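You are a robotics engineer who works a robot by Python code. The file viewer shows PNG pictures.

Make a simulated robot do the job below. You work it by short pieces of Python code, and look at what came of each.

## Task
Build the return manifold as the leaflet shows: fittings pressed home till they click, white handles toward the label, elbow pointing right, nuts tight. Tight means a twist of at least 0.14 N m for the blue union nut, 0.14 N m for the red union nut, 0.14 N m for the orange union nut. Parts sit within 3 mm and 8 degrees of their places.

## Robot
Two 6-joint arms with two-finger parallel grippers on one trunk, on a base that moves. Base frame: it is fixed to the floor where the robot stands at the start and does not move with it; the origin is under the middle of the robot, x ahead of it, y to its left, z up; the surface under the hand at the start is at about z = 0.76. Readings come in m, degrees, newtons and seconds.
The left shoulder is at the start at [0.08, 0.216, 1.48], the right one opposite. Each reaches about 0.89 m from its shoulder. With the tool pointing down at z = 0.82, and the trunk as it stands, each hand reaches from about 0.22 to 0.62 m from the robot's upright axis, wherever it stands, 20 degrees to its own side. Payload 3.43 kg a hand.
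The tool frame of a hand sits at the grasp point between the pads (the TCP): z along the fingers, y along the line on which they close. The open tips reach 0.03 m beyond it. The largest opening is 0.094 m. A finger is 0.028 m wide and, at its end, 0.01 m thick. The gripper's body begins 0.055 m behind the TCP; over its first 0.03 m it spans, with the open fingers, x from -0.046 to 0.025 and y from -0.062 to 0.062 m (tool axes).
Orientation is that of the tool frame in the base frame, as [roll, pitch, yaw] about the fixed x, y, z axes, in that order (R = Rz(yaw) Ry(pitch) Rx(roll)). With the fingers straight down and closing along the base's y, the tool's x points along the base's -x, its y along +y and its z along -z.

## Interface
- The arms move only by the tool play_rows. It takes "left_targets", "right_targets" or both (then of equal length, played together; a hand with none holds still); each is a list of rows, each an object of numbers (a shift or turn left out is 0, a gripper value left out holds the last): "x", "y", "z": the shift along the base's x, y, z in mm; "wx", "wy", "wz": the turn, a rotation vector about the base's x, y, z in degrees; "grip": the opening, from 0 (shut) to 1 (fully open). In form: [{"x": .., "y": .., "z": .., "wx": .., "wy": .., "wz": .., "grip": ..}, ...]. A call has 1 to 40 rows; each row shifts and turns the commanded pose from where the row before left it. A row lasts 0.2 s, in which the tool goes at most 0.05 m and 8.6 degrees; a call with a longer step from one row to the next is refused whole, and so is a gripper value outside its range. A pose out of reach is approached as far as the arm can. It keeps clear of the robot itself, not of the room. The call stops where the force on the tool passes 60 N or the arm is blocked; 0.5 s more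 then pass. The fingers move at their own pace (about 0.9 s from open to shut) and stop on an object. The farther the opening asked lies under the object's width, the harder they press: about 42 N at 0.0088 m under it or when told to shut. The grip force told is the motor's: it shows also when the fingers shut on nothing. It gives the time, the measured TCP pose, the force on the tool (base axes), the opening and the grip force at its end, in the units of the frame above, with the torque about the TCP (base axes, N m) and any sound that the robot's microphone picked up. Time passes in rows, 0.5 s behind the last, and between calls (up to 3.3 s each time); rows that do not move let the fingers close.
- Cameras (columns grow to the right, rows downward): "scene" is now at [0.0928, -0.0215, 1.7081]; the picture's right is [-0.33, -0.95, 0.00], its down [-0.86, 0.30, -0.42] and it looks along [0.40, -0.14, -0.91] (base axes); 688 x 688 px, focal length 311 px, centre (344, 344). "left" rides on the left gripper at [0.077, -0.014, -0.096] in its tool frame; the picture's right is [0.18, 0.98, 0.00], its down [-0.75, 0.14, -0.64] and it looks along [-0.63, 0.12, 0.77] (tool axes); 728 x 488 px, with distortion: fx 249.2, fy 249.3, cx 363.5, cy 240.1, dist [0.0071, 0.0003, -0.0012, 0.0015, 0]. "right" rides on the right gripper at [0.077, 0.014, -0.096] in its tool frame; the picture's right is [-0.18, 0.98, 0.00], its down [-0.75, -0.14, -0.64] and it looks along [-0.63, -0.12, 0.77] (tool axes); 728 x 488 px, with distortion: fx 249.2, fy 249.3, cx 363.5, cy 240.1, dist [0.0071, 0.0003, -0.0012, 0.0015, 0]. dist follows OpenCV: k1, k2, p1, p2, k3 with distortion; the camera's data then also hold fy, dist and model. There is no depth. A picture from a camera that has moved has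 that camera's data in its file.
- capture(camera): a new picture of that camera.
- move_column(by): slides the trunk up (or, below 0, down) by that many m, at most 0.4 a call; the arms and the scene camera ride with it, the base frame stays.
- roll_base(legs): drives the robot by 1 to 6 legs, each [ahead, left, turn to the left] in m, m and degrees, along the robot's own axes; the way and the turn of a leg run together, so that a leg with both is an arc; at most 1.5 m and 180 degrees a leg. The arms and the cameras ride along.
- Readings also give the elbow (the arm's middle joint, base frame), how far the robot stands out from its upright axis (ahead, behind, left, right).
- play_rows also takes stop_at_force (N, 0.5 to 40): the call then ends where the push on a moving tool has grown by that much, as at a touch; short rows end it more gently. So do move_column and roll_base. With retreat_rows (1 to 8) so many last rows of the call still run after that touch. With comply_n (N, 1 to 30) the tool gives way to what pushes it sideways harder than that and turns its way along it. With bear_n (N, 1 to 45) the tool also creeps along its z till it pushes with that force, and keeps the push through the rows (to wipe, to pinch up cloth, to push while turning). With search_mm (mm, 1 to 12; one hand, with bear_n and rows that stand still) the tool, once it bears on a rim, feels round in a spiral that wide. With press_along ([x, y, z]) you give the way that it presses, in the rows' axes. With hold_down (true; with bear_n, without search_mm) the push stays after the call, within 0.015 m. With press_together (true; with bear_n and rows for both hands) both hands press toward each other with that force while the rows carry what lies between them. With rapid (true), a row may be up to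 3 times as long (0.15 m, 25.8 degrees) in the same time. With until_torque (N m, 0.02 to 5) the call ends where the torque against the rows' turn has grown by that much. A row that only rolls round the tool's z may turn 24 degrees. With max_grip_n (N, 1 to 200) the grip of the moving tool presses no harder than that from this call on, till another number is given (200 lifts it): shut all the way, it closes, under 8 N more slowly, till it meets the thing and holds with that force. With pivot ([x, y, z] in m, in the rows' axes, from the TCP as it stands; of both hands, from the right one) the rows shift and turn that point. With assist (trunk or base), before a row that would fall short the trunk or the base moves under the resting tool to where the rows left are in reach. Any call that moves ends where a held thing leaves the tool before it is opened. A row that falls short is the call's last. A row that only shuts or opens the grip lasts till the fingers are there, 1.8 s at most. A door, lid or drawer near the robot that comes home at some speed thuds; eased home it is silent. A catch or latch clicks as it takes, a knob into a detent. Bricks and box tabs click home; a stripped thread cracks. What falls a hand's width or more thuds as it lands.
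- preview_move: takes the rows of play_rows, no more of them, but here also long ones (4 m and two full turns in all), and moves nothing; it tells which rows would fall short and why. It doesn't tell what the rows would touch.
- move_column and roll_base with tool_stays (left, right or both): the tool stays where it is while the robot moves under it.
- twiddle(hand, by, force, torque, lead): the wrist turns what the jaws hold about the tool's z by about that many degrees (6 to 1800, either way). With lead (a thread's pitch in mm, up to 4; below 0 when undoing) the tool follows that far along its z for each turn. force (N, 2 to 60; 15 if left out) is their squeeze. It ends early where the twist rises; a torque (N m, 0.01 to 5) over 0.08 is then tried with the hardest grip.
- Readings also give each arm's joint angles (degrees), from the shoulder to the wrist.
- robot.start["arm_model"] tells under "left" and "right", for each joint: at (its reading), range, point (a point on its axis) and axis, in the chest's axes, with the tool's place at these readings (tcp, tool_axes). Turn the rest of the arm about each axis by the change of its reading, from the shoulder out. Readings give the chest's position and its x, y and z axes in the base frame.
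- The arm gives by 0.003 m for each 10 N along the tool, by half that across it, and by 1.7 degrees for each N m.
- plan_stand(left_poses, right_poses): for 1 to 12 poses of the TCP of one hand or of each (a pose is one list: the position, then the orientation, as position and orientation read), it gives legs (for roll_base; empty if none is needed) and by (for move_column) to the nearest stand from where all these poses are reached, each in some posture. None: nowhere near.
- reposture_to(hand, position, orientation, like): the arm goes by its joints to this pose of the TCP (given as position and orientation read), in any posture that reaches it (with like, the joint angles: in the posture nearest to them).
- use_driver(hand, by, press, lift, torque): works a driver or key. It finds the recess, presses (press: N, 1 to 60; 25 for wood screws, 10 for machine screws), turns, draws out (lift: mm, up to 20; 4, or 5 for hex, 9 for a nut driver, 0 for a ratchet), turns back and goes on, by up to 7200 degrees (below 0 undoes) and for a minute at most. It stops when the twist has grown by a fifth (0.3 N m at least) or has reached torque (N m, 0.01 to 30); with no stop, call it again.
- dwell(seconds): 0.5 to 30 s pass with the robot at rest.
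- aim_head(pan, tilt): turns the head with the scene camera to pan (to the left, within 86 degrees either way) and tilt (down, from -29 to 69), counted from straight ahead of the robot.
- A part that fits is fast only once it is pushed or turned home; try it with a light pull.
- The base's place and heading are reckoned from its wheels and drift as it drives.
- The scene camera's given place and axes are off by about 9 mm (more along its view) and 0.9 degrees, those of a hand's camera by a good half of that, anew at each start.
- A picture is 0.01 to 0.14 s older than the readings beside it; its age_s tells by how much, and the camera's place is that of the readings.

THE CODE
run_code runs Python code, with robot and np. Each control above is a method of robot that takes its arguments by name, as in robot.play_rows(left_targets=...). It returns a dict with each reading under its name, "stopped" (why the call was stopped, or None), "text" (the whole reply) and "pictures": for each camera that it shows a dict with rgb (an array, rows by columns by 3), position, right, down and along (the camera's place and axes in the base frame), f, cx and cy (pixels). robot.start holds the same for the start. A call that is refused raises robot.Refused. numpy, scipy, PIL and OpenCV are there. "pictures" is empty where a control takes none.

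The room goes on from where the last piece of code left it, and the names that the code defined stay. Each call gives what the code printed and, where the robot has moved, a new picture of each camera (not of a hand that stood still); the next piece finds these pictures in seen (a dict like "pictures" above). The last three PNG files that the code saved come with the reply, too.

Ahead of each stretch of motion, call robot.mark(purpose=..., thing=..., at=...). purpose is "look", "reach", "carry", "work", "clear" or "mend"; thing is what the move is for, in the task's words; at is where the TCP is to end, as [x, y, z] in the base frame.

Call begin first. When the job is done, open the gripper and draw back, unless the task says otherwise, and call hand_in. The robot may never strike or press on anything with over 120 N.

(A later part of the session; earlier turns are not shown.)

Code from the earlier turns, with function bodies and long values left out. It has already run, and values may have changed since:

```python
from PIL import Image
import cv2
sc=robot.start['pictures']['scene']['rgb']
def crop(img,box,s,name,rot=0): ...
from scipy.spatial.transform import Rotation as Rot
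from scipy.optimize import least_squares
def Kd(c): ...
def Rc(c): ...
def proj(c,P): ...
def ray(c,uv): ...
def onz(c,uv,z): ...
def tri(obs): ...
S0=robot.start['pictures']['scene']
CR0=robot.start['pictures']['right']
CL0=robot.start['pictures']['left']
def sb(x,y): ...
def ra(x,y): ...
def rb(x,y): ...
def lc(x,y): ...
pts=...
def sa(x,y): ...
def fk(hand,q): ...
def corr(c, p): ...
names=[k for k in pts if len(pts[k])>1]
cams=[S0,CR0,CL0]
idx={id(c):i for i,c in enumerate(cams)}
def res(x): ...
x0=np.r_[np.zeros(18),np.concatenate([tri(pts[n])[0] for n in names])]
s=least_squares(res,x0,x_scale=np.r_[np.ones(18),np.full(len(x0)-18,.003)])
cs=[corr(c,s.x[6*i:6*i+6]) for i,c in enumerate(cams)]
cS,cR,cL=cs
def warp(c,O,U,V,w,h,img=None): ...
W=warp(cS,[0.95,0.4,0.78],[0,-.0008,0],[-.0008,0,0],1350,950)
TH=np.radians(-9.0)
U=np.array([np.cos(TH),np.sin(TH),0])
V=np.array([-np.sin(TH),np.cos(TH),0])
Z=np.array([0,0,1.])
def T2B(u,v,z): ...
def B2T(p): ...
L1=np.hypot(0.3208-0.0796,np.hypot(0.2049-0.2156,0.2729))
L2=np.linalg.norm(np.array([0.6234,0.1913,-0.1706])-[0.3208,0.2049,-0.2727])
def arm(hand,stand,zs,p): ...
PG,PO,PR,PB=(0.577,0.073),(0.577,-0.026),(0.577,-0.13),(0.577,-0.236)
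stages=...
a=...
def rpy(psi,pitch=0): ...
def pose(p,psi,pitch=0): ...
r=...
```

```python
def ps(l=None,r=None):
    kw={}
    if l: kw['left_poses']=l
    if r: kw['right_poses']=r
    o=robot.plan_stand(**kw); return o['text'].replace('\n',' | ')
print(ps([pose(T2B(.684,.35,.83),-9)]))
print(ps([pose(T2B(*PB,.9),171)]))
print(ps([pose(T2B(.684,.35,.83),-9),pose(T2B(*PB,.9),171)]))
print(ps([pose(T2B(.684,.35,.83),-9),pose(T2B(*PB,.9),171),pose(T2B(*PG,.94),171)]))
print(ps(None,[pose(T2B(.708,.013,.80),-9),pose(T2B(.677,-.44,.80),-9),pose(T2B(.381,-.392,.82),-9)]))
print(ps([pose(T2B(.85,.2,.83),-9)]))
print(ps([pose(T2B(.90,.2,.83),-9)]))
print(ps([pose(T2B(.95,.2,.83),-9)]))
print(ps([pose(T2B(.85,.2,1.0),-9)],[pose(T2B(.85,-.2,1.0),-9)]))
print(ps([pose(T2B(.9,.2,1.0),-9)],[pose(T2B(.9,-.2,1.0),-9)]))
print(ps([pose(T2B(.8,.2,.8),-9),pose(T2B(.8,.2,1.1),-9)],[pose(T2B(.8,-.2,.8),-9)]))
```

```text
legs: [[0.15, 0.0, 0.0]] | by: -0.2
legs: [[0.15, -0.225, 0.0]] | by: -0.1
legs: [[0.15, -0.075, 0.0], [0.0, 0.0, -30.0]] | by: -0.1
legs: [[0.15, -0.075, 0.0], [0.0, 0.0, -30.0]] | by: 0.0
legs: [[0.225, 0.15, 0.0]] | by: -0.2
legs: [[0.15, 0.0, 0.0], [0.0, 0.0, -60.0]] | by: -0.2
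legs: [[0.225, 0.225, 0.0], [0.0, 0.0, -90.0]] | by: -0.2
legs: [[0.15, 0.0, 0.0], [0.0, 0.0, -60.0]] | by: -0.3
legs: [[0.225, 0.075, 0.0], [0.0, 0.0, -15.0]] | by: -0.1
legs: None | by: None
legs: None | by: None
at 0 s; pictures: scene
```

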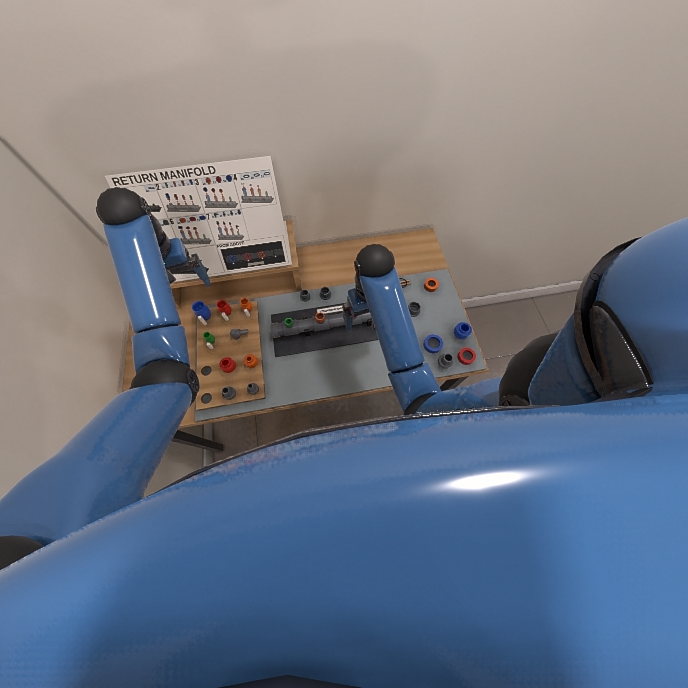

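```python
stages['tails']=[('L',(.708,.013,.80)),('R',(.704,-.059,.80)),('R',(.593,-.351,.80)),('R',(*PB,1.01)),('L',(*PO,1.0))]
for stand in [(0.12,-0.03,0),(0.14,-0.03,0),(0.14,-0.01,0),(0.15,-0.02,0),(0.16,-0.02,0)]:
    print(stand,end=': ')
    for k,p_ in stages.items():
        ok=[zs for zs in np.arange(1.15,1.511,.01) if all((a:=arm(h,stand,zs,p)) and a['D']<0.668 and a['fa']<24 and a['el']<140 for h,p in p_)]
        print(k,('%.2f-%.2f'%(min(ok),max(ok))) if ok else None,end='; ')
    print()
# nominal mounts
def nomcam(hand):
    s=-1 if hand=='left' else 1
    st=robot.start; Rt=Rot.from_euler('xyz',st[hand+'_orientation'],degrees=True).as_matrix(); c=st['pictures'][hand]
    return Rt.T@(np.array(c['position'])-st[hand+'_position']), Rc(c)@Rt
MOUNT={h:nomcam(h) for h in('left','right')}; print(MOUNT)
def camat(hand,p,R):
    t,M=MOUNT[hand]; d={k:v for k,v in robot.start['pictures'][hand].items() if k!='rgb'}
    d['position']=np.array(p)+R@t; d['right'],d['down'],d['along']=M@R.T; return d
mask=np.zeros((488,728),np.uint8)
for poly in [[(40,488),(45,465),(155,320),(130,295),(160,240),(225,180),(262,155),(277,160),(277,260),(425,275),(425,205),(440,186),(480,220),(525,290),(538,348),(590,440),(603,488)]]:
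    cv2.fillPoly(mask,[np.array(poly)],1)
print(B2T([0.7428,-0.0816,0.9021]),B2T([0.8784,-0.0937,1.1301]),B2T([0.7792,0.1131,0.9121]))
a,b=np.meshgrid(np.linspace(0,1,13),np.linspace(0,1,11))
LP=np.array([T2B(.746+.155*j,.035+.41*i,.902+.265*j) for i,j in zip(a.ravel(),b.ravel())])
up=(T2B(.155,0,.265))/np.hypot(.155,.265)
best=[]
for u in np.arange(.5,.76,.04):
 for v in np.arange(.15,.5,.05):
  for z in np.arange(.98,1.25,.04):
   if u>0.746+(z-.902)*.585-.11: continue
   for pit in(0,20,40,55,70):
    for ps_ in(-9,):
     c=camat('left',T2B(u,v,z),rpy(ps_,pit).as_matrix()); uv=proj(c,LP)
     ins=(uv[:,0]>0)&(uv[:,0]<727)&(uv[:,1]>0)&(uv[:,1]<487); vis=ins.copy(); vis[ins]=mask[uv[ins,1].astype(int),uv[ins,0].astype(int)]==0
     rs=np.minimum(np.linalg.norm(proj(c,LP+.001*V)-uv,axis=1),np.linalg.norm(proj(c,LP+.001*up)-uv,axis=1))
     best.append((np.mean(vis*np.minimum(rs,.8)),vis.mean(),np.median(rs),u,v,z,pit))
best.sort(reverse=True)
for pit in(0,20,40,55,70):
    print(np.array([x for x in best if x[-1]==pit][:3]))
```

```text
(0.12, -0.03, 0): valves 1.40-1.45; unions 1.44-1.51; rings 1.43-1.43; tails None; nuts None; barbs 1.49-1.51; 
(0.14, -0.03, 0): valves 1.41-1.47; unions 1.44-1.51; rings 1.44-1.45; tails None; nuts None; barbs 1.50-1.51; 
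(0.14, -0.01, 0): valves 1.41-1.44; unions 1.44-1.51; rings 1.44-1.45; tails None; nuts None; barbs 1.50-1.51; 
(0.15, -0.02, 0): valves 1.41-1.46; unions 1.44-1.51; rings 1.44-1.46; tails None; nuts None; barbs 1.50-1.51; 
(0.16, -0.02, 0): valves 1.41-1.47; unions 1.44-1.51; rings 1.44-1.47; tails None; nuts None; barbs 1.50-1.51; 
{'left': (array([ 0.0762, -0.0141, -0.0951]), array([[ 0.184 ,  0.9829, -0.0005],
       [-0.754 ,  0.1408, -0.6416],
       [-0.6306,  0.1185,  0.767 ]])), 'right': (array([ 0.0761,  0.0123, -0.0964]), array([[-0.1842,  0.9829,  0.    ],
       [-0.7541, -0.1413, -0.6413],
       [-0.6303, -0.1182,  0.7673]]))}
[0.7464 0.0356 0.9021] [0.8822 0.0449 1.1301] [0.7519 0.2336 0.9121]
[[0.5339 0.7832 0.735  0.74   0.35   1.22   0.    ]
 [0.532  0.7692 0.7567 0.74   0.4    1.22   0.    ]
 [0.5028 0.6853 0.8693 0.74   0.4    1.18   0.    ]]
[[ 0.6633  0.8462  0.8099  0.7     0.35    1.22   20.    ]
 [ 0.6479  0.8182  0.8266  0.7     0.4     1.22   20.    ]
 [ 0.6355  0.7972  0.8664  0.7     0.35    1.18   20.    ]]
[[ 0.6217  0.8392  0.7527  0.66    0.15    1.18   40.    ]
 [ 0.6155  0.8252  0.7862  0.62    0.4     1.18   40.    ]
 [ 0.612   0.8322  0.7579  0.62    0.35    1.18   40.    ]]
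[[ 0.5856  0.8252  0.7343  0.62    0.15    1.14   55.    ]
 [ 0.5816  0.8322  0.7483  0.58    0.35    1.14   55.    ]
 [ 0.5789  0.8252  0.7082  0.62    0.15    1.1    55.    ]]
[[ 0.5597  0.8462  0.7002  0.58    0.15    1.1    70.    ]
 [ 0.5561  0.8881  0.6299  0.54    0.15    1.1    70.    ]
 [ 0.5552  0.8112  0.7185  0.62    0.15    1.06   70.    ]]
at 0 s; pictures: none, as the robot has not moved
```

```python
def cover(p,R):
    c=camat('left',p,R); uv=proj(c,LP)
    ins=(uv[:,0]>0)&(uv[:,0]<727)&(uv[:,1]>0)&(uv[:,1]<487); vis=ins.copy(); vis[ins]=mask[uv[ins,1].astype(int),uv[ins,0].astype(int)]==0
    return vis.reshape(11,13)[::-1,::-1]
outs=[]
for f in (0,.5,.75,1):
    b0=T2B(.15,-.02,0)*f; h=-9*f; p=b0+Rot.from_euler('z',h,degrees=True).apply([.623,.1915,1.1044])
    print(f,B2T(p)); outs.append(cover(p,rpy(h).as_matrix()))
outs.append(cover(T2B(.70,.25,1.08),rpy(-9).as_matrix()))
for i in range(11): print('   '.join(''.join('#' if x else '.' for x in o[i]) for o in outs))
print(T2B(.15,-.02,0))
```

```text
0 [0.5854 0.2866 1.1044]
0.5 [0.6811 0.2298 1.1044]
0.75 [0.7275 0.2008 1.1044]
1 [0.773  0.1715 1.1044]
...........#.   ............#   ............#   ###..........   .............
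...........#.   ............#   ............#   ###.........#   .............
...........##   ............#   #...........#   ####........#   ...........##
..........###   ...........##   #...........#   ####.........   ...........##
..........###   ............#   ##..........#   ####....##...   ...........##
..........###   ............#   ##......#...#   #####..###..#   ...........##
...........##   ........#...#   ##...#####..#   #####..###..#   ...........##
...........##   ....#####..##   ###..#####.##   #############   #...####...##
...........##   ....#####..##   ####.#####.##   #############   #...####..###
#######...###   #...#####.###   #############   #############   ##..#####.###
#######...###   ##.##########   #############   #############   #############
[ 0.145  -0.0432  0.    ]
at 0 s; pictures: none, as the robot has not moved
```

```python
PICS=[]
def keep(c,name,tag,r=None):
    d=dict(c); d['name']=name; d['tag']=tag; d['stand']=STAND; d['id']=len(PICS)
    if r is not None and name!='scene' and name+'_position' in r:
        d['tcp']=np.array(r[name+'_position']); d['rpy']=np.array(r[name+'_orientation']); d['open']=r[name+'_opening']
    PICS.append(d); return d
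STAND=0
for n in('scene','right','left'): keep(robot.start['pictures'][n],n,'start',robot.start)
robot.mark(purpose='reach',thing='green valve',at=[0.633,0.236,0.82])
r=robot.roll_base(legs=[[0.148,-0.032,-9.0]]); STAND=1
print(r['text']); print(r['pictures'].keys())
LAST=r
```

```text
clock: 2.5
left_position: [0.7953, 0.0469, 1.1018]
left_orientation: [179.9, 0.0, 171.0]
left_force: [0.3, -1.2, 0.5]
left_ft_torque: [0.03, 0.03, 0.0]
left_opening: 0.0941
left_grip_force: 0.0
left_joint angles: [-2.6, 35.6, 0.0, 79.6, 0.0, -115.1, 2.6]
left_elbow: [0.498, 0.1088, 1.2092]
right_position: [0.552, -0.3275, 1.0068]
right_orientation: [-179.9, 0.1, 170.9]
right_force: [0.2, -0.3, -0.1]
right_ft_torque: [0.01, 0.03, 0.03]
right_opening: 0.0939
right_grip_force: 0.1
right_joint angles: [0.0, 3.1, 0.0, 110.4, -0.1, -113.4, -0.1]
right_elbow: [0.2473, -0.2786, 1.1227]
trunk travel left (down, up): [-0.811, 0.029]
robot x, y, heading: [0.1492, -0.0451, -9.2]
stands out: [0.671, 0.366, 0.352, 0.359]
chest position: [0.1493, -0.0445, 1.4805]
chest axes: [[0.9874, -0.1583, -0.0012], [0.1583, 0.9874, 0.0002], [0.0011, -0.0004, 1.0]]
head pan, tilt: [-19.0, 65.1]
dict_keys([])
at 3 s; pictures: scene, right, left
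```

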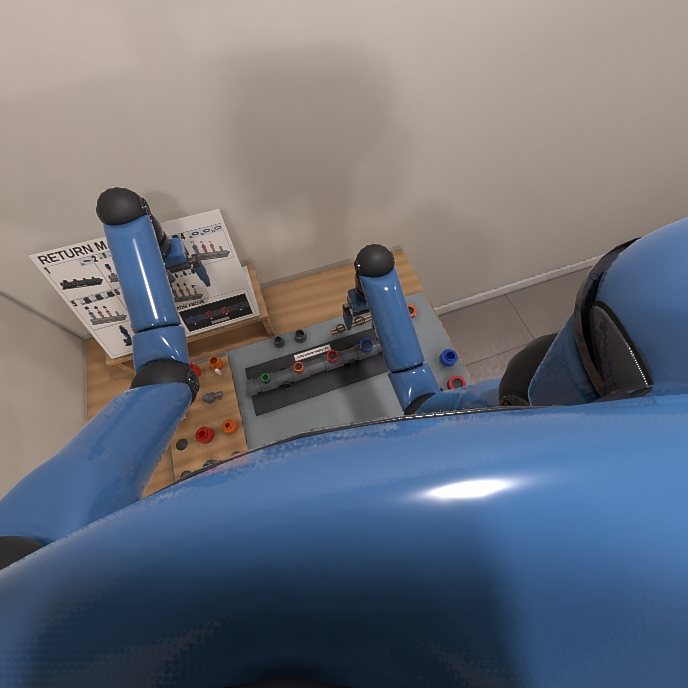

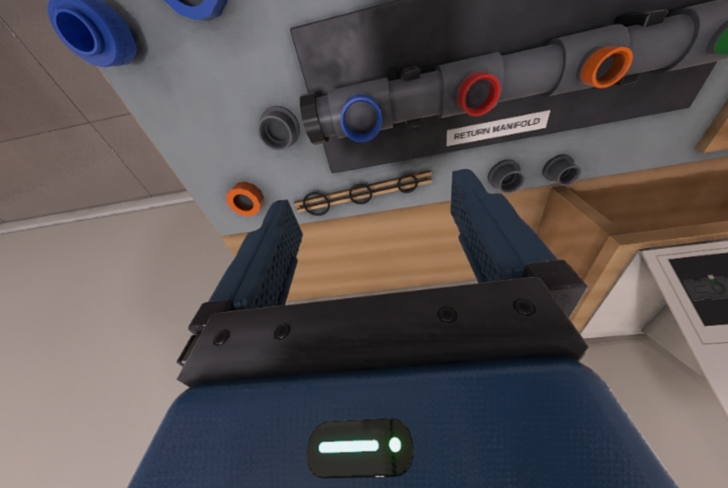

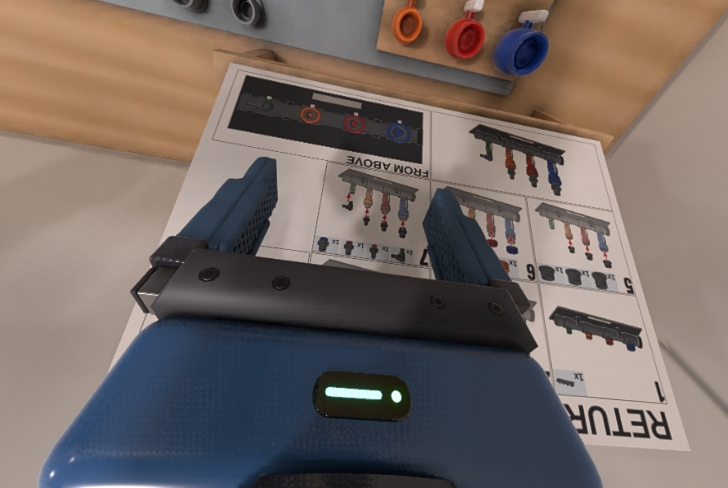

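```python
def grab(name,tag,n=4):
    cs_=[]
    for i in range(n):
        r=robot.capture(camera=name); cs_.append(r['pictures'][name])
    c=dict(cs_[-1]); c['rgb']=np.clip(np.mean([x['rgb'].astype(float) for x in cs_],0)+.5,0,255).astype(np.uint8)
    c['spread']=np.std([x['position'] for x in cs_],0)
    return keep(c,name,tag,r if name+'_position' in r else LAST),r
L1c,r=grab('left','s1'); print(r['text']); print(L1c['spread'])
R1c,r=grab('right','s1'); S1c,r=grab('scene','s1')
for c in (L1c,R1c):
    Rt=Rot.from_euler('xyz',c['rpy'],degrees=True).as_matrix(); print(Rt.T@(c['position']-c['tcp']),Rc(c)@Rt)
H=cv2.getPerspectiveTransform(np.float32([[690,451],[598,141],[230,63],[113,362]]),np.float32([[0,0],[0,1200],[1600,1200],[1600,330]]))
upv=(T2B(.155,0,.265))/np.hypot(.155,.265)
W=warp(L1c,T2B(.746,.47,.902)+upv*.34,-V*.0003,-upv*.0003,1550,1220); Image.fromarray(W).save('a.png')
crop(R1c['rgb'],(200,20,660,250),3.4,'b.png')
```

```text
taken
[0. 0. 0.]
[ 0.0775 -0.015  -0.0965] [[ 0.1832  0.9831  0.0019]
 [-0.7536  0.1416 -0.6419]
 [-0.6313  0.1161  0.7668]]
[ 0.0786  0.0138 -0.0974] [[-0.1817  0.9833 -0.0015]
 [-0.7562 -0.1407 -0.639 ]
 [-0.6286 -0.115   0.7692]]
at 3 s; pictures: a.png, b.png
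```

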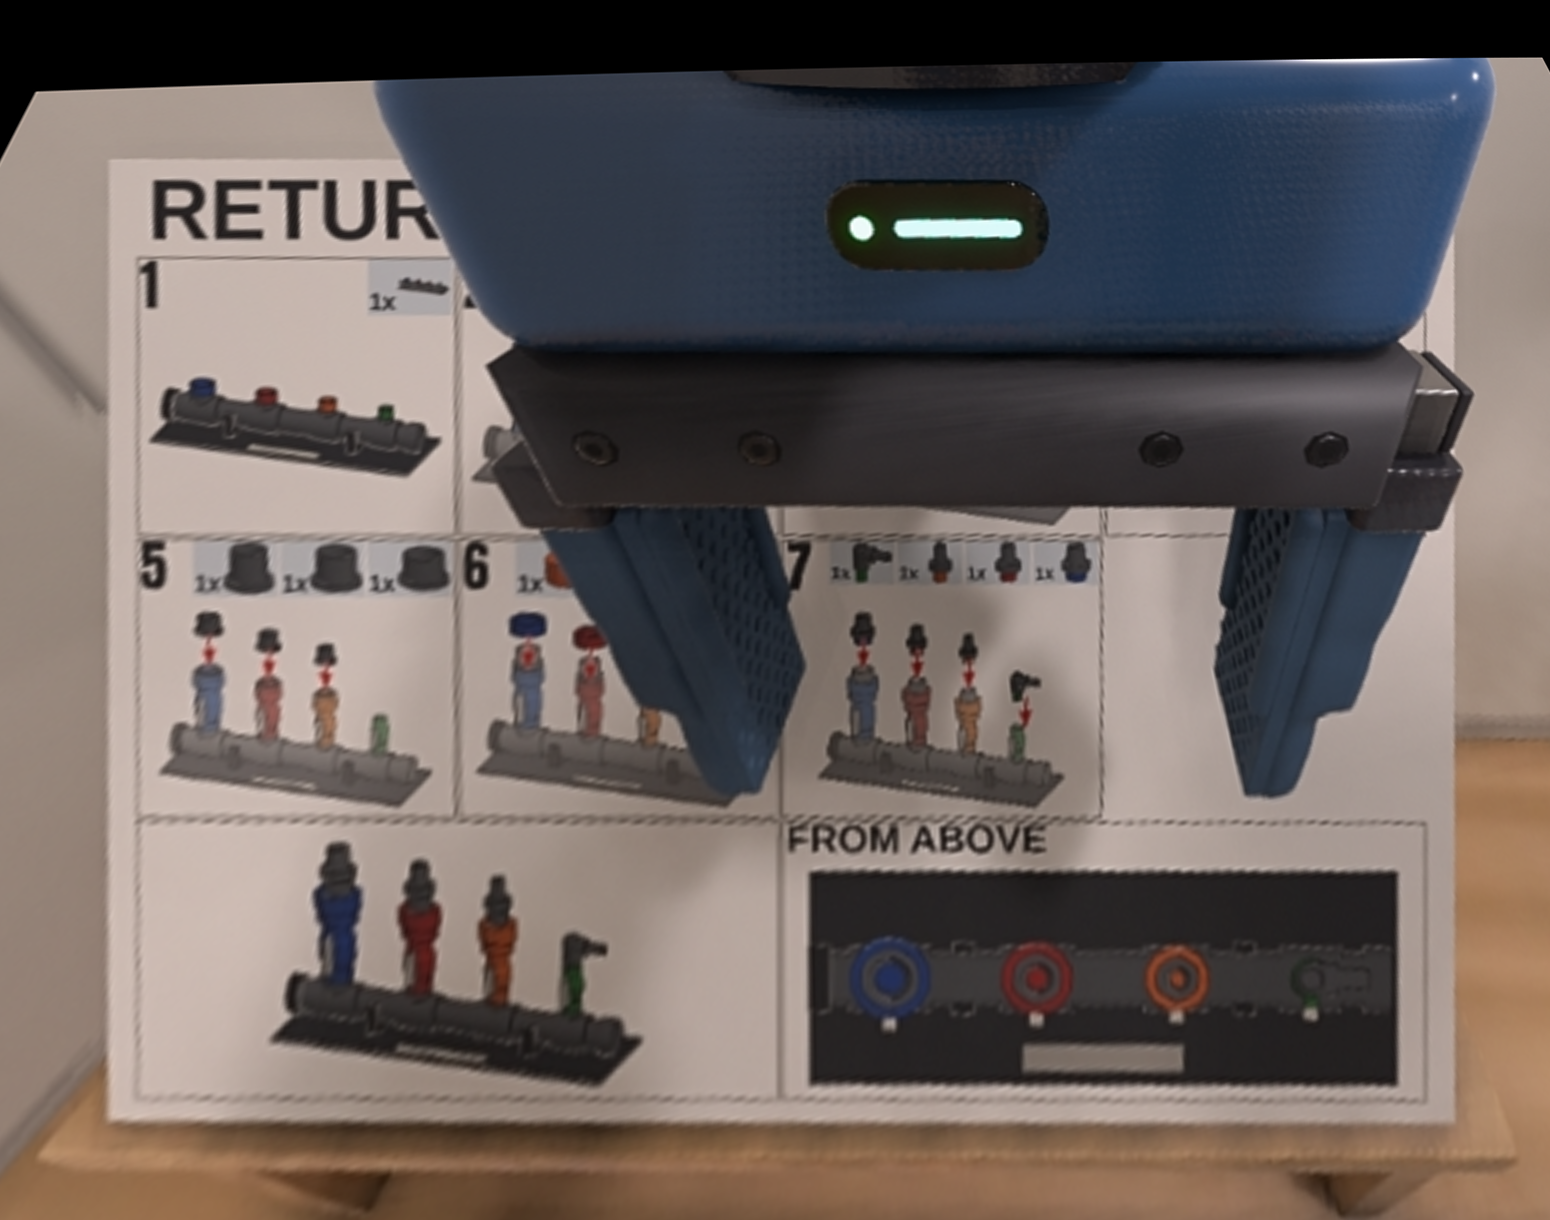

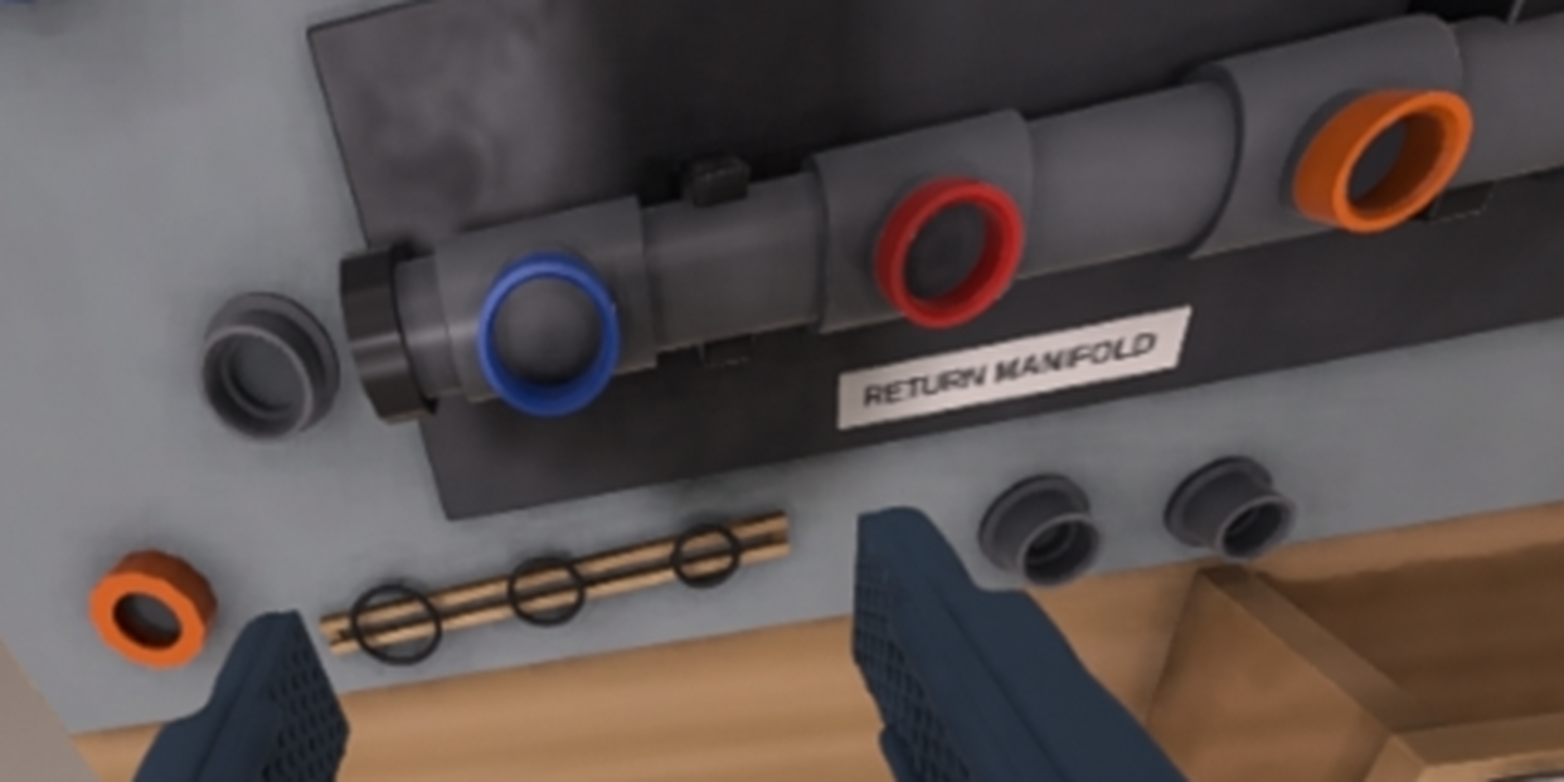

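```python
for c in PICS: print(c['id'],c['name'],c['tag'],c['position'],np.round(Rot.from_matrix(Rc(c)).as_euler('zyx',degrees=True),2),c.get('tcp'))
for a,b in((PICS[1],R1c),(PICS[2],L1c),(PICS[0],S1c)):
    dR=Rot.from_matrix(Rc(b).T@Rc(a)); print(a['name'],dR.as_rotvec(degrees=True), b['position']-Rot.from_euler('z',-9.1,degrees=True).apply(a['position']))
crop(L1c['rgb'],(120,140,300,330),7,'a.png'); crop(L1c['rgb'],(400,170,560,360),7,'b.png')
crop(L1c['rgb'],(360,0,580,100),7,'c.png')
```

```text
0 scene start [ 0.0928 -0.0215  1.7081] [109.05   0.01 155.07] None
1 right start [ 0.3662 -0.2031  1.1031] [ -79.48   -0.08 -139.99] [ 0.4425 -0.2154  1.0069]
2 left start [0.5466 0.1776 1.1994] [-100.6    -0.09 -140.01] [0.623  0.1915 1.1044]
3 left s1 [0.7164 0.044  1.1983] [ -91.55   -0.01 -140.05] [0.7953 0.0469 1.1018]
4 right s1 [ 0.4764 -0.3012  1.104 ] [ -70.43    0.01 -140.16] [ 0.552  -0.3275  1.0068]
5 scene s1 [ 0.2368 -0.0801  1.708 ] [118.16   0.01 155.13] None
right [ 0.1287  0.141  -9.0548] [ 0.1469 -0.0427  0.0009]
left [ 0.0715  0.0475 -9.0489] [ 0.1486 -0.0449 -0.0011]
scene [ 0.0247  0.0575 -9.1097] [ 0.1486 -0.0442 -0.0001]
at 3 s; pictures: a.png, b.png, c.png
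```

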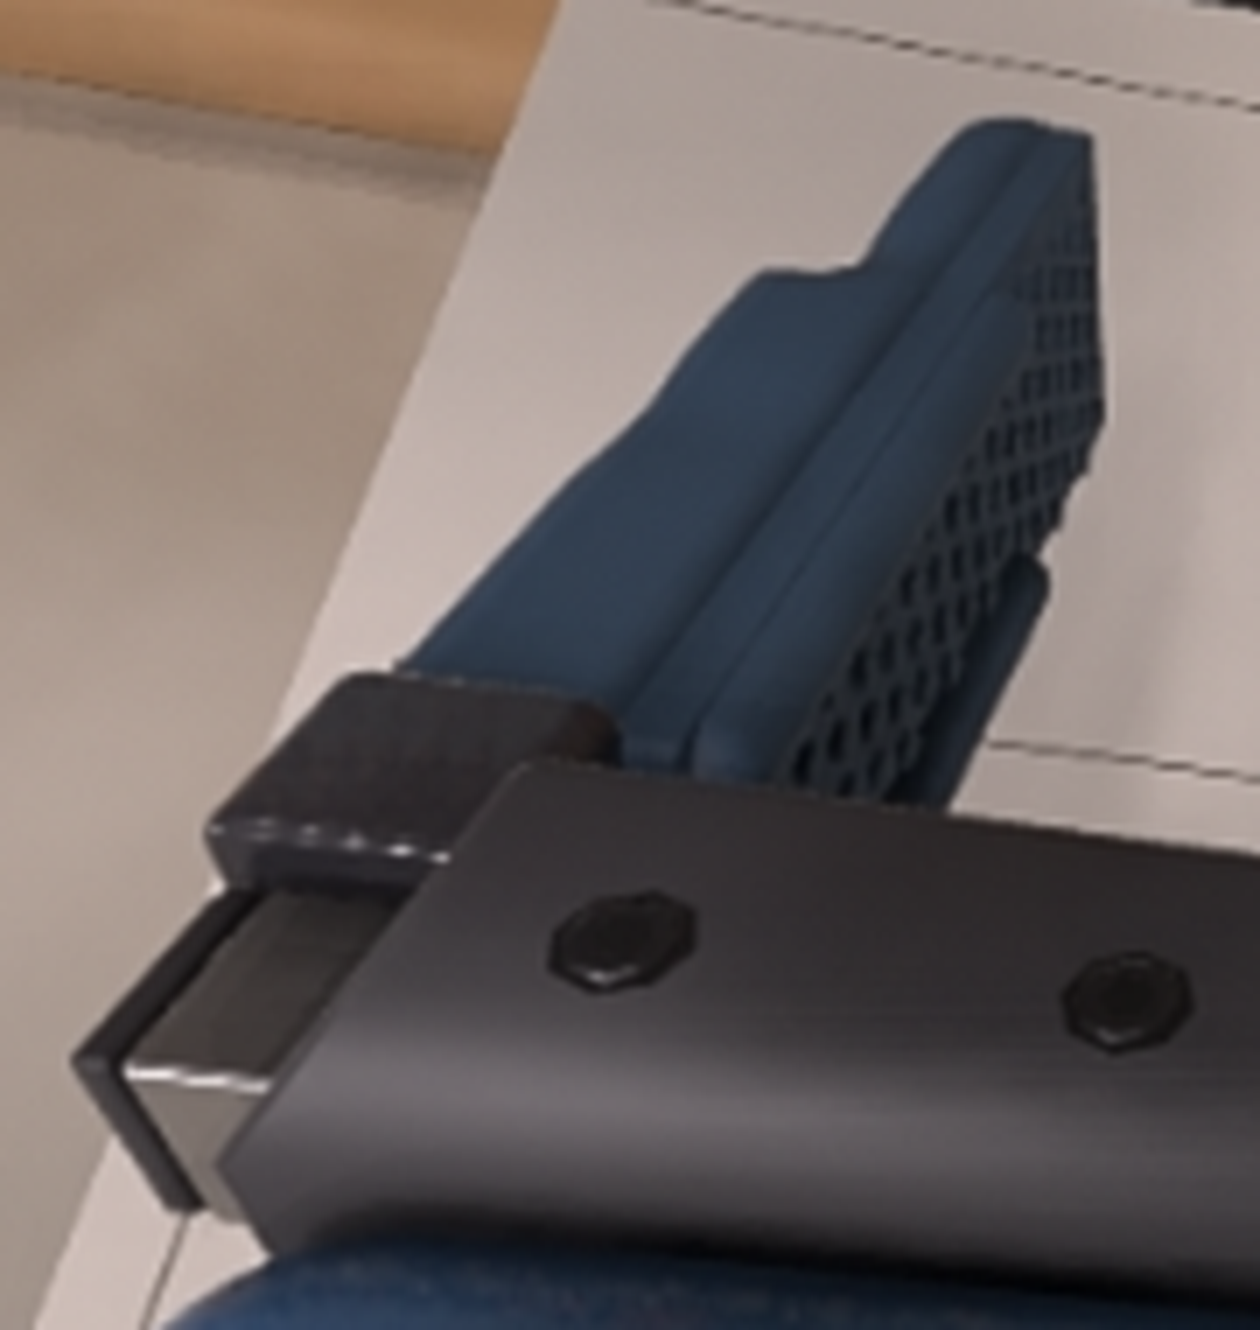

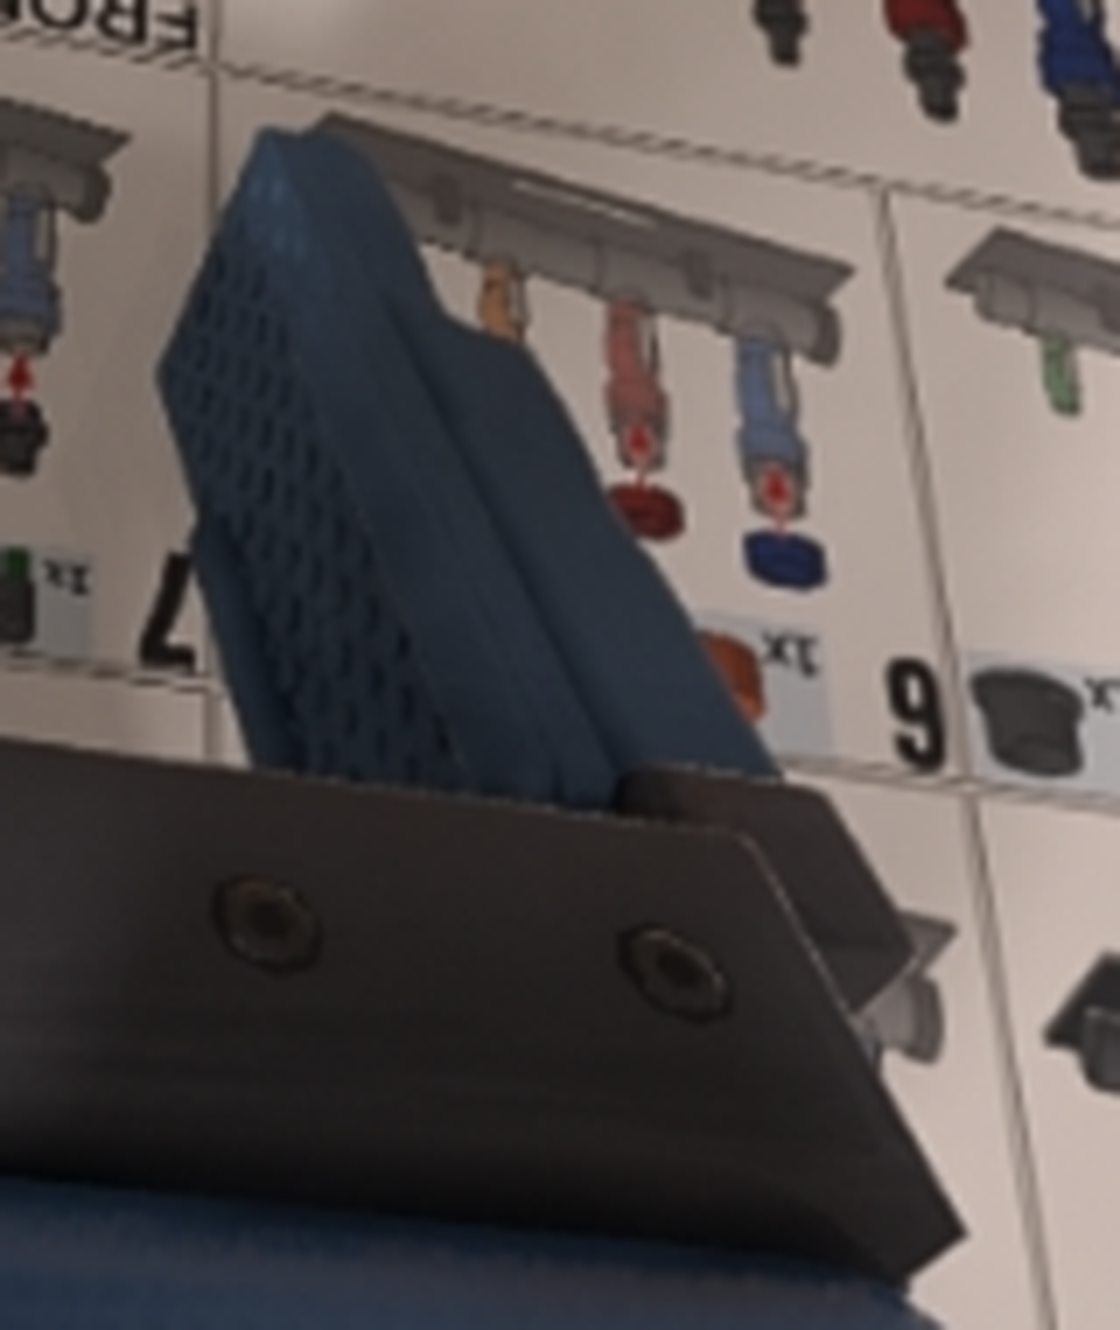

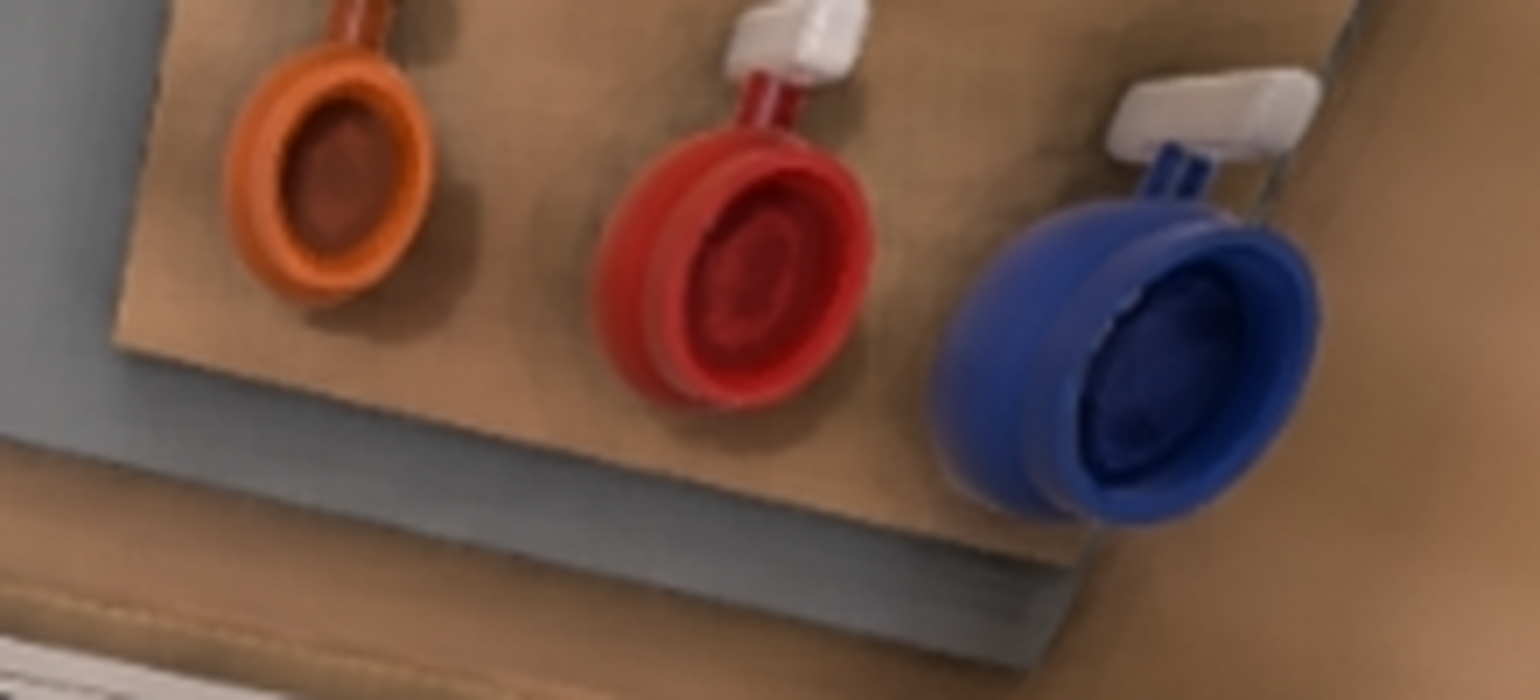

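```python
def tile(ims,n,name,pad=4):
    h=max(i.shape[0] for i in ims); w=max(i.shape[1] for i in ims); rows=(len(ims)+n-1)//n
    O=np.full((rows*(h+pad),n*(w+pad),3),255,np.uint8)
    for k,i in enumerate(ims): O[(k//n)*(h+pad):(k//n)*(h+pad)+i.shape[0],(k%n)*(w+pad):(k%n)*(w+pad)+i.shape[1]]=i
    Image.fromarray(O).save(name)
def zoom(c,uv,half=12,s=12,gain=1.0,marks=(),label=''):
    n=2*half*s; j,i=np.meshgrid(np.arange(n),np.arange(n))
    im=cv2.remap(c['rgb'],(uv[0]+(j-n/2)/s).astype(np.float32),(uv[1]+(i-n/2)/s).astype(np.float32),cv2.INTER_CUBIC)
    im=np.clip(255*(im/255.)**(1/gain),0,255).astype(np.uint8).copy()
    for d in((1,0),(-1,0),(0,1),(0,-1)): cv2.line(im,(int(n/2+d[0]*4),int(n/2+d[1]*4)),(int(n/2+d[0]*12),int(n/2+d[1]*12)),(255,255,0),1)
    for m in marks: cv2.circle(im,(int(round((n/2+(m[0]-uv[0])*s)*8)),int(round((n/2+(m[1]-uv[1])*s)*8))),10,(0,255,255),-1,cv2.LINE_AA,3)
    cv2.putText(im,label,(3,14),0,.45,(0,255,0),1); return im
GF={'left':{'so-':(208.7,274.2),'si-':(280.6,282.8),'si+':(437.8,301.4),'so+':(496.0,308.2),'tn-':(275.2,158.8),'tf-':(277.4,199.5),'tn+':(437.1,188.1),'tf+':(421.9,223.1),'pc-':(194.3,248.2),'pc+':(506.3,288.6),'pd-':(150.6,305.8),'pd+':(537.5,345.7)},
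'right':{'so-':(221.5,337.5),'si-':(281.5,331),'si+':(447.5,314.5),'so+':(524,307),'tn-':(288,200),'tf-':(302,234),'tn+':(452,170.5),'tf+':(450.5,209),'pc-':(210,316),'pc+':(541,278),'pd-':(177,378),'pd+':(587,347)}}
tile([zoom(c,uv,10,12,1.5,label=h[0]+k) for h,c in(('left',L1c),('right',R1c)) for k,uv in GF[h].items()],6,'a.png')
def toolcam(hand,p=np.zeros(6)):
    s=-1 if hand=='left' else 1
    M=np.array([[-s*.1833,.9830,0],[-.7545,-s*.1407,-.6411],[-.6302,-s*.1175,.7675]])
    d={k:v for k,v in robot.start['pictures'][hand].items() if k!='rgb'}; d['position']=np.array([.077,s*.014,-.096]); d['right'],d['down'],d['along']=M
    return corr(d,p)
for h in GF: print(h,proj(toolcam(h),[[.014,-.047,.03],[-.014,-.047,.03],[.014,.047,.03],[-.014,.047,.03]]).round(1).tolist())
```

```text
left [[280.8, 168.7], [282.0, 212.2], [447.8, 197.1], [430.5, 234.6]]
right [[279.5, 197.2], [296.6, 234.6], [446.5, 168.6], [445.2, 212.2]]
at 3 s; pictures: a.png
```

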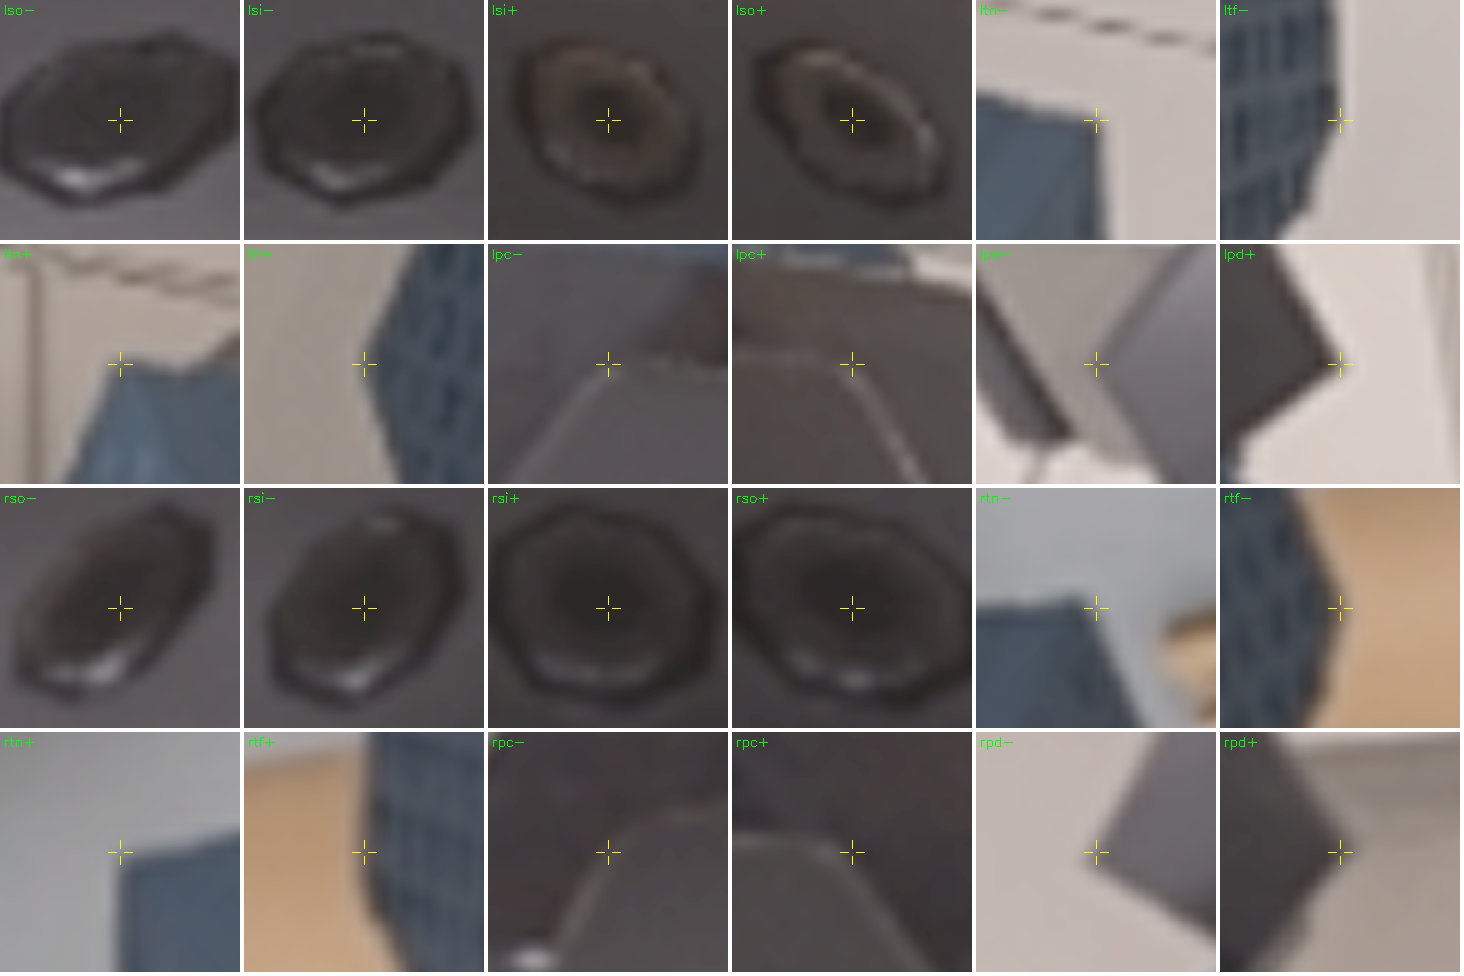

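```python
adj={'left':{'si+':(0,.3),'so+':(0,.3),'tn-':(.5,.1),'tf-':(.1,-.3),'tn+':(-.3,-.8),'tf+':(-.1,0),'pc-':(.3,-.3),'pc+':(-.5,-.7),'pd+':(.3,.6)},
'right':{'so-':(-.5,-.4),'si-':(.2,0),'si+':(-.6,-.1),'so+':(.3,-.1),'tn-':(-.6,-1),'tf-':(.5,0),'tn+':(-.1,.6),'tf+':(-.7,2),'pc-':(1,-1.8),'pc+':(-2,-.8),'pd-':(-1.3,.5),'pd+':(1.3,-.3)}}
GP={h:{k:np.array(v)+adj[h].get(k,(0,0)) for k,v in GF[h].items()} for h in GF}
GN=['so','si','tn','tf','pc','pd']
TC0={h:toolcam(h) for h in GP}
def gres(ml,mr,g):
    g=g.reshape(-1,3); r=[]
    for h,m in(('left',ml),('right',mr)):
        c=corr(TC0[h],m)
        for s,t in((1,'+'),(-1,'-')):
            uv=proj(c,g*[1,s,1]/1000)
            r+=list(((uv-np.array([GP[h][n+t] for n in GN]))/np.array([.25,.25,.35,.8,.7,.4])[:,None]).ravel())
    r+=[(g[2,1]-47)/.3,(g[3,1]-g[2,1])/.1,(g[2,0]+g[3,0])/.2,(g[2,2]-g[3,2])/.2,(g[2,2]-30)/.7,(g[0,0]-g[1,0])/.05,(g[0,2]-g[1,2])/.05]
    return np.array(r)
g0=np.array([[20,40,-60],[20,20,-60],[14,47,30],[-14,47,30],[20,50,-50],[20,50,-70]],float)
f=lambda x: np.r_[gres(x[:6],x[6:12],x[12:]),x[:3]/.4,x[3:6]/3,x[6:9]/.4,x[9:12]/3]
s=least_squares(f,np.r_[np.zeros(12),g0.ravel()]); print(s.cost); print(s.x[:12].reshape(2,6)); print(s.x[12:].reshape(-1,3)); print(np.sqrt(np.diag(np.linalg.inv(s.jac.T@s.jac)))[:12].reshape(2,6)); print(s.fun.round(1))
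G0=s.x.copy()
for h,m in(('left',s.x[:6]),('right',s.x[6:12])): print(corr(TC0[h],m)['position'])
```

```text
12.650004485276597
[[-0.3153  0.2082 -0.1631  3.9277  6.3204 -4.2734]
 [ 0.0768 -0.2238 -0.1135 -2.9684 -0.1919 -0.9134]]
[[ 22.9463  38.7282 -61.5816]
 [ 22.9452  21.2591 -61.5836]
 [ 13.1046  46.791   30.4306]
 [-13.1044  46.7818  30.4411]
 [ 22.8496  45.9865 -53.3445]
 [ 22.7876  45.934  -71.6678]]
[[0.2661 0.1282 0.0615 0.3218 0.812  1.0232]
 [0.2675 0.1282 0.0687 0.3355 0.7999 1.0022]]
[-0.   0.5 -0.3 -0.2  0.3  0.5  0.2 -0.7  1.   1.4 -0.2 -1.6 -0.4 -0.   0.6  0.1  0.6 -0.2 -0.1  0.4  0.   0.3 -0.4  0.2 -0.5 -0.1  0.7  0.3  0.5  0.1  0.6
  0.7 -0.5 -0.6 -0.  -0.1 -0.2 -0.3 -0.3 -0.3 -0.  -0.1  0.1 -0.5  0.3 -0.7  0.2  1.3 -0.7 -0.1  0.  -0.1  0.6  0.   0.  -0.8  0.5 -0.4  1.3  2.1 -1.4  0.2
 -0.6 -0.3 -1.  -0.1 -0.3]
[ 0.0756 -0.0098 -0.1033]
[ 0.0783  0.0112 -0.0966]
at 3 s; pictures: none, as the robot has not moved
```

```python
from scipy.ndimage import map_coordinates, gaussian_filter
from scipy.optimize import minimize
RT=np.array([U,V,Z])   # base -> table
MC={'left':G0[:6].copy(),'right':G0[6:12].copy(),'scene':np.array([-0.86,0.47,0.17,2.9,4.7,6.2])}
DR={0:np.zeros(3),1:np.zeros(3)}
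def rawT(c):
    d={k:c[k] for k in('f','cx','cy','fy','dist','rgb','name','id') if k in c}
    d['position']=RT@np.array(c.get('posb',c['position'])); d['right'],d['down'],d['along']=(c['Rb'] if 'Rb' in c else Rc(c))@RT.T; return d
def cam(c,mc=None,pn=None,dr=None):
    if isinstance(c,(int,np.integer)): c=PICS[c]
    d=corr(corr(rawT(c),MC[c['name']] if mc is None else mc),c.get('pn',np.zeros(6)) if pn is None else pn)
    dr=DR[c['stand']] if dr is None else dr
    Rz=Rot.from_euler('z',dr[2],degrees=True).as_matrix(); d['position']=Rz@d['position']+[dr[0]/1000,dr[1]/1000,0]
    for k in('right','down','along'): d[k]=Rz@d[k]
    return d
_G={}
def fimg(c):
    k=(c['id'],)
    if k not in _G:
        im=np.sqrt(c['rgb'].astype(np.float32)/255); _G[k]=cv2.GaussianBlur(im,(0,0),0.5)
    return _G[k]
def samp(c,P):
    sh=P.shape[:-1]; uv=proj(c,P.reshape(-1,3)); im=fimg(c)
    return np.stack([map_coordinates(im[...,k],[uv[:,1],uv[:,0]],order=1,mode='nearest') for k in range(3)],-1).reshape(*sh,3),uv.reshape(*sh,2)
def pxs(c,p): # mean px per m in the horizontal plane
    p=np.array(p,float); a=proj(c,[p,p+[.001,0,0],p+[0,.001,0]]); J=np.array([a[1]-a[0],a[2]-a[0]]); return np.sqrt(abs(np.linalg.det(J)))*1000
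def cscore(c,p,r,ang,d):
    e=np.c_[np.cos(ang),np.sin(ang),0*ang]; v,_=samp(c,np.array([p+e*(r+d),p+e*(r-d)])); return np.linalg.norm(v[0]-v[1],axis=1)
def fitc(c,p,rs,free=True,arc=(0,360),span=0.003,pw=0.6):
    p=np.array(p,float); rs=np.atleast_1d(rs).astype(float); k=pxs(c,p); d=0.6/k
    ang=np.radians(np.linspace(arc[0],arc[1],72,endpoint=False))
    def sc(x): 
        q=p+[x[0]/k,x[1]/k,0]; return -sum(np.mean(cscore(c,q,r+(x[2+i]/k if free else 0),ang,d)**pw) for i,r in enumerate(rs))
    n=int(np.ceil(span*k/.7)); g=np.arange(-n,n+1)*.7; z=[0]*(len(rs) if free else 0)
    b=min(((sc([i,j]+z),i,j) for i in g for j in g)) if span>0 else (0,0,0)
    x0=np.array([b[1],b[2]]+z,float); o=minimize(sc,x0,method='Nelder-Mead',options=dict(initial_simplex=np.vstack([x0,x0+.5*np.eye(len(x0))]),xatol=.01,fatol=1e-6))
    return p+[o.x[0]/k,o.x[1]/k,0], rs+(o.x[2:]/k if free else 0), -o.fun
def rect(c,p,half=0.03,n=240,circ=(),label='',gain=1.3,marks=()):
    p=np.array(p,float); s=2*half/n; im=warp(c,p+[half,half,0],[0,-s,0],[-s,0,0],n,n); im=np.clip(255*(im/255.)**(1/gain),0,255).astype(np.uint8).copy()
    for q,r in circ:
        for a in np.arange(0,360,12):
            x=(p[1]+half-q[1]-r*np.sin(np.radians(a)))/s; y=(p[0]+half-q[0]-r*np.cos(np.radians(a)))/s; cv2.circle(im,(int(x*8),int(y*8)),6,(255,255,255),-1,cv2.LINE_AA,3)
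    for q in marks: cv2.drawMarker(im,(int(round((p[1]+half-q[1])/s)),int(round((p[0]+half-q[0])/s))),(255,255,0),0,9)
    cv2.putText(im,label,(3,14),0,.45,(0,255,0),1); return im
LM={'pg':(.577,.073,.845),'po':(.577,-.026,.845),'pr':(.577,-.13,.845),'pb':(.577,-.236,.845)}
tile([rect(cam(i),LM[n],label=f'{n} {i}',marks=[LM[n]]) for n in LM for i in (0,1,2,4,5)],5,'a.png')
W=warp(cam(4),[.78,.15,.77],[0,-.0005,0],[-.0005,0,0],1400,750); Image.fromarray(W).save('b.png')
```

```text
at 3 s; pictures: a.png, b.png
```

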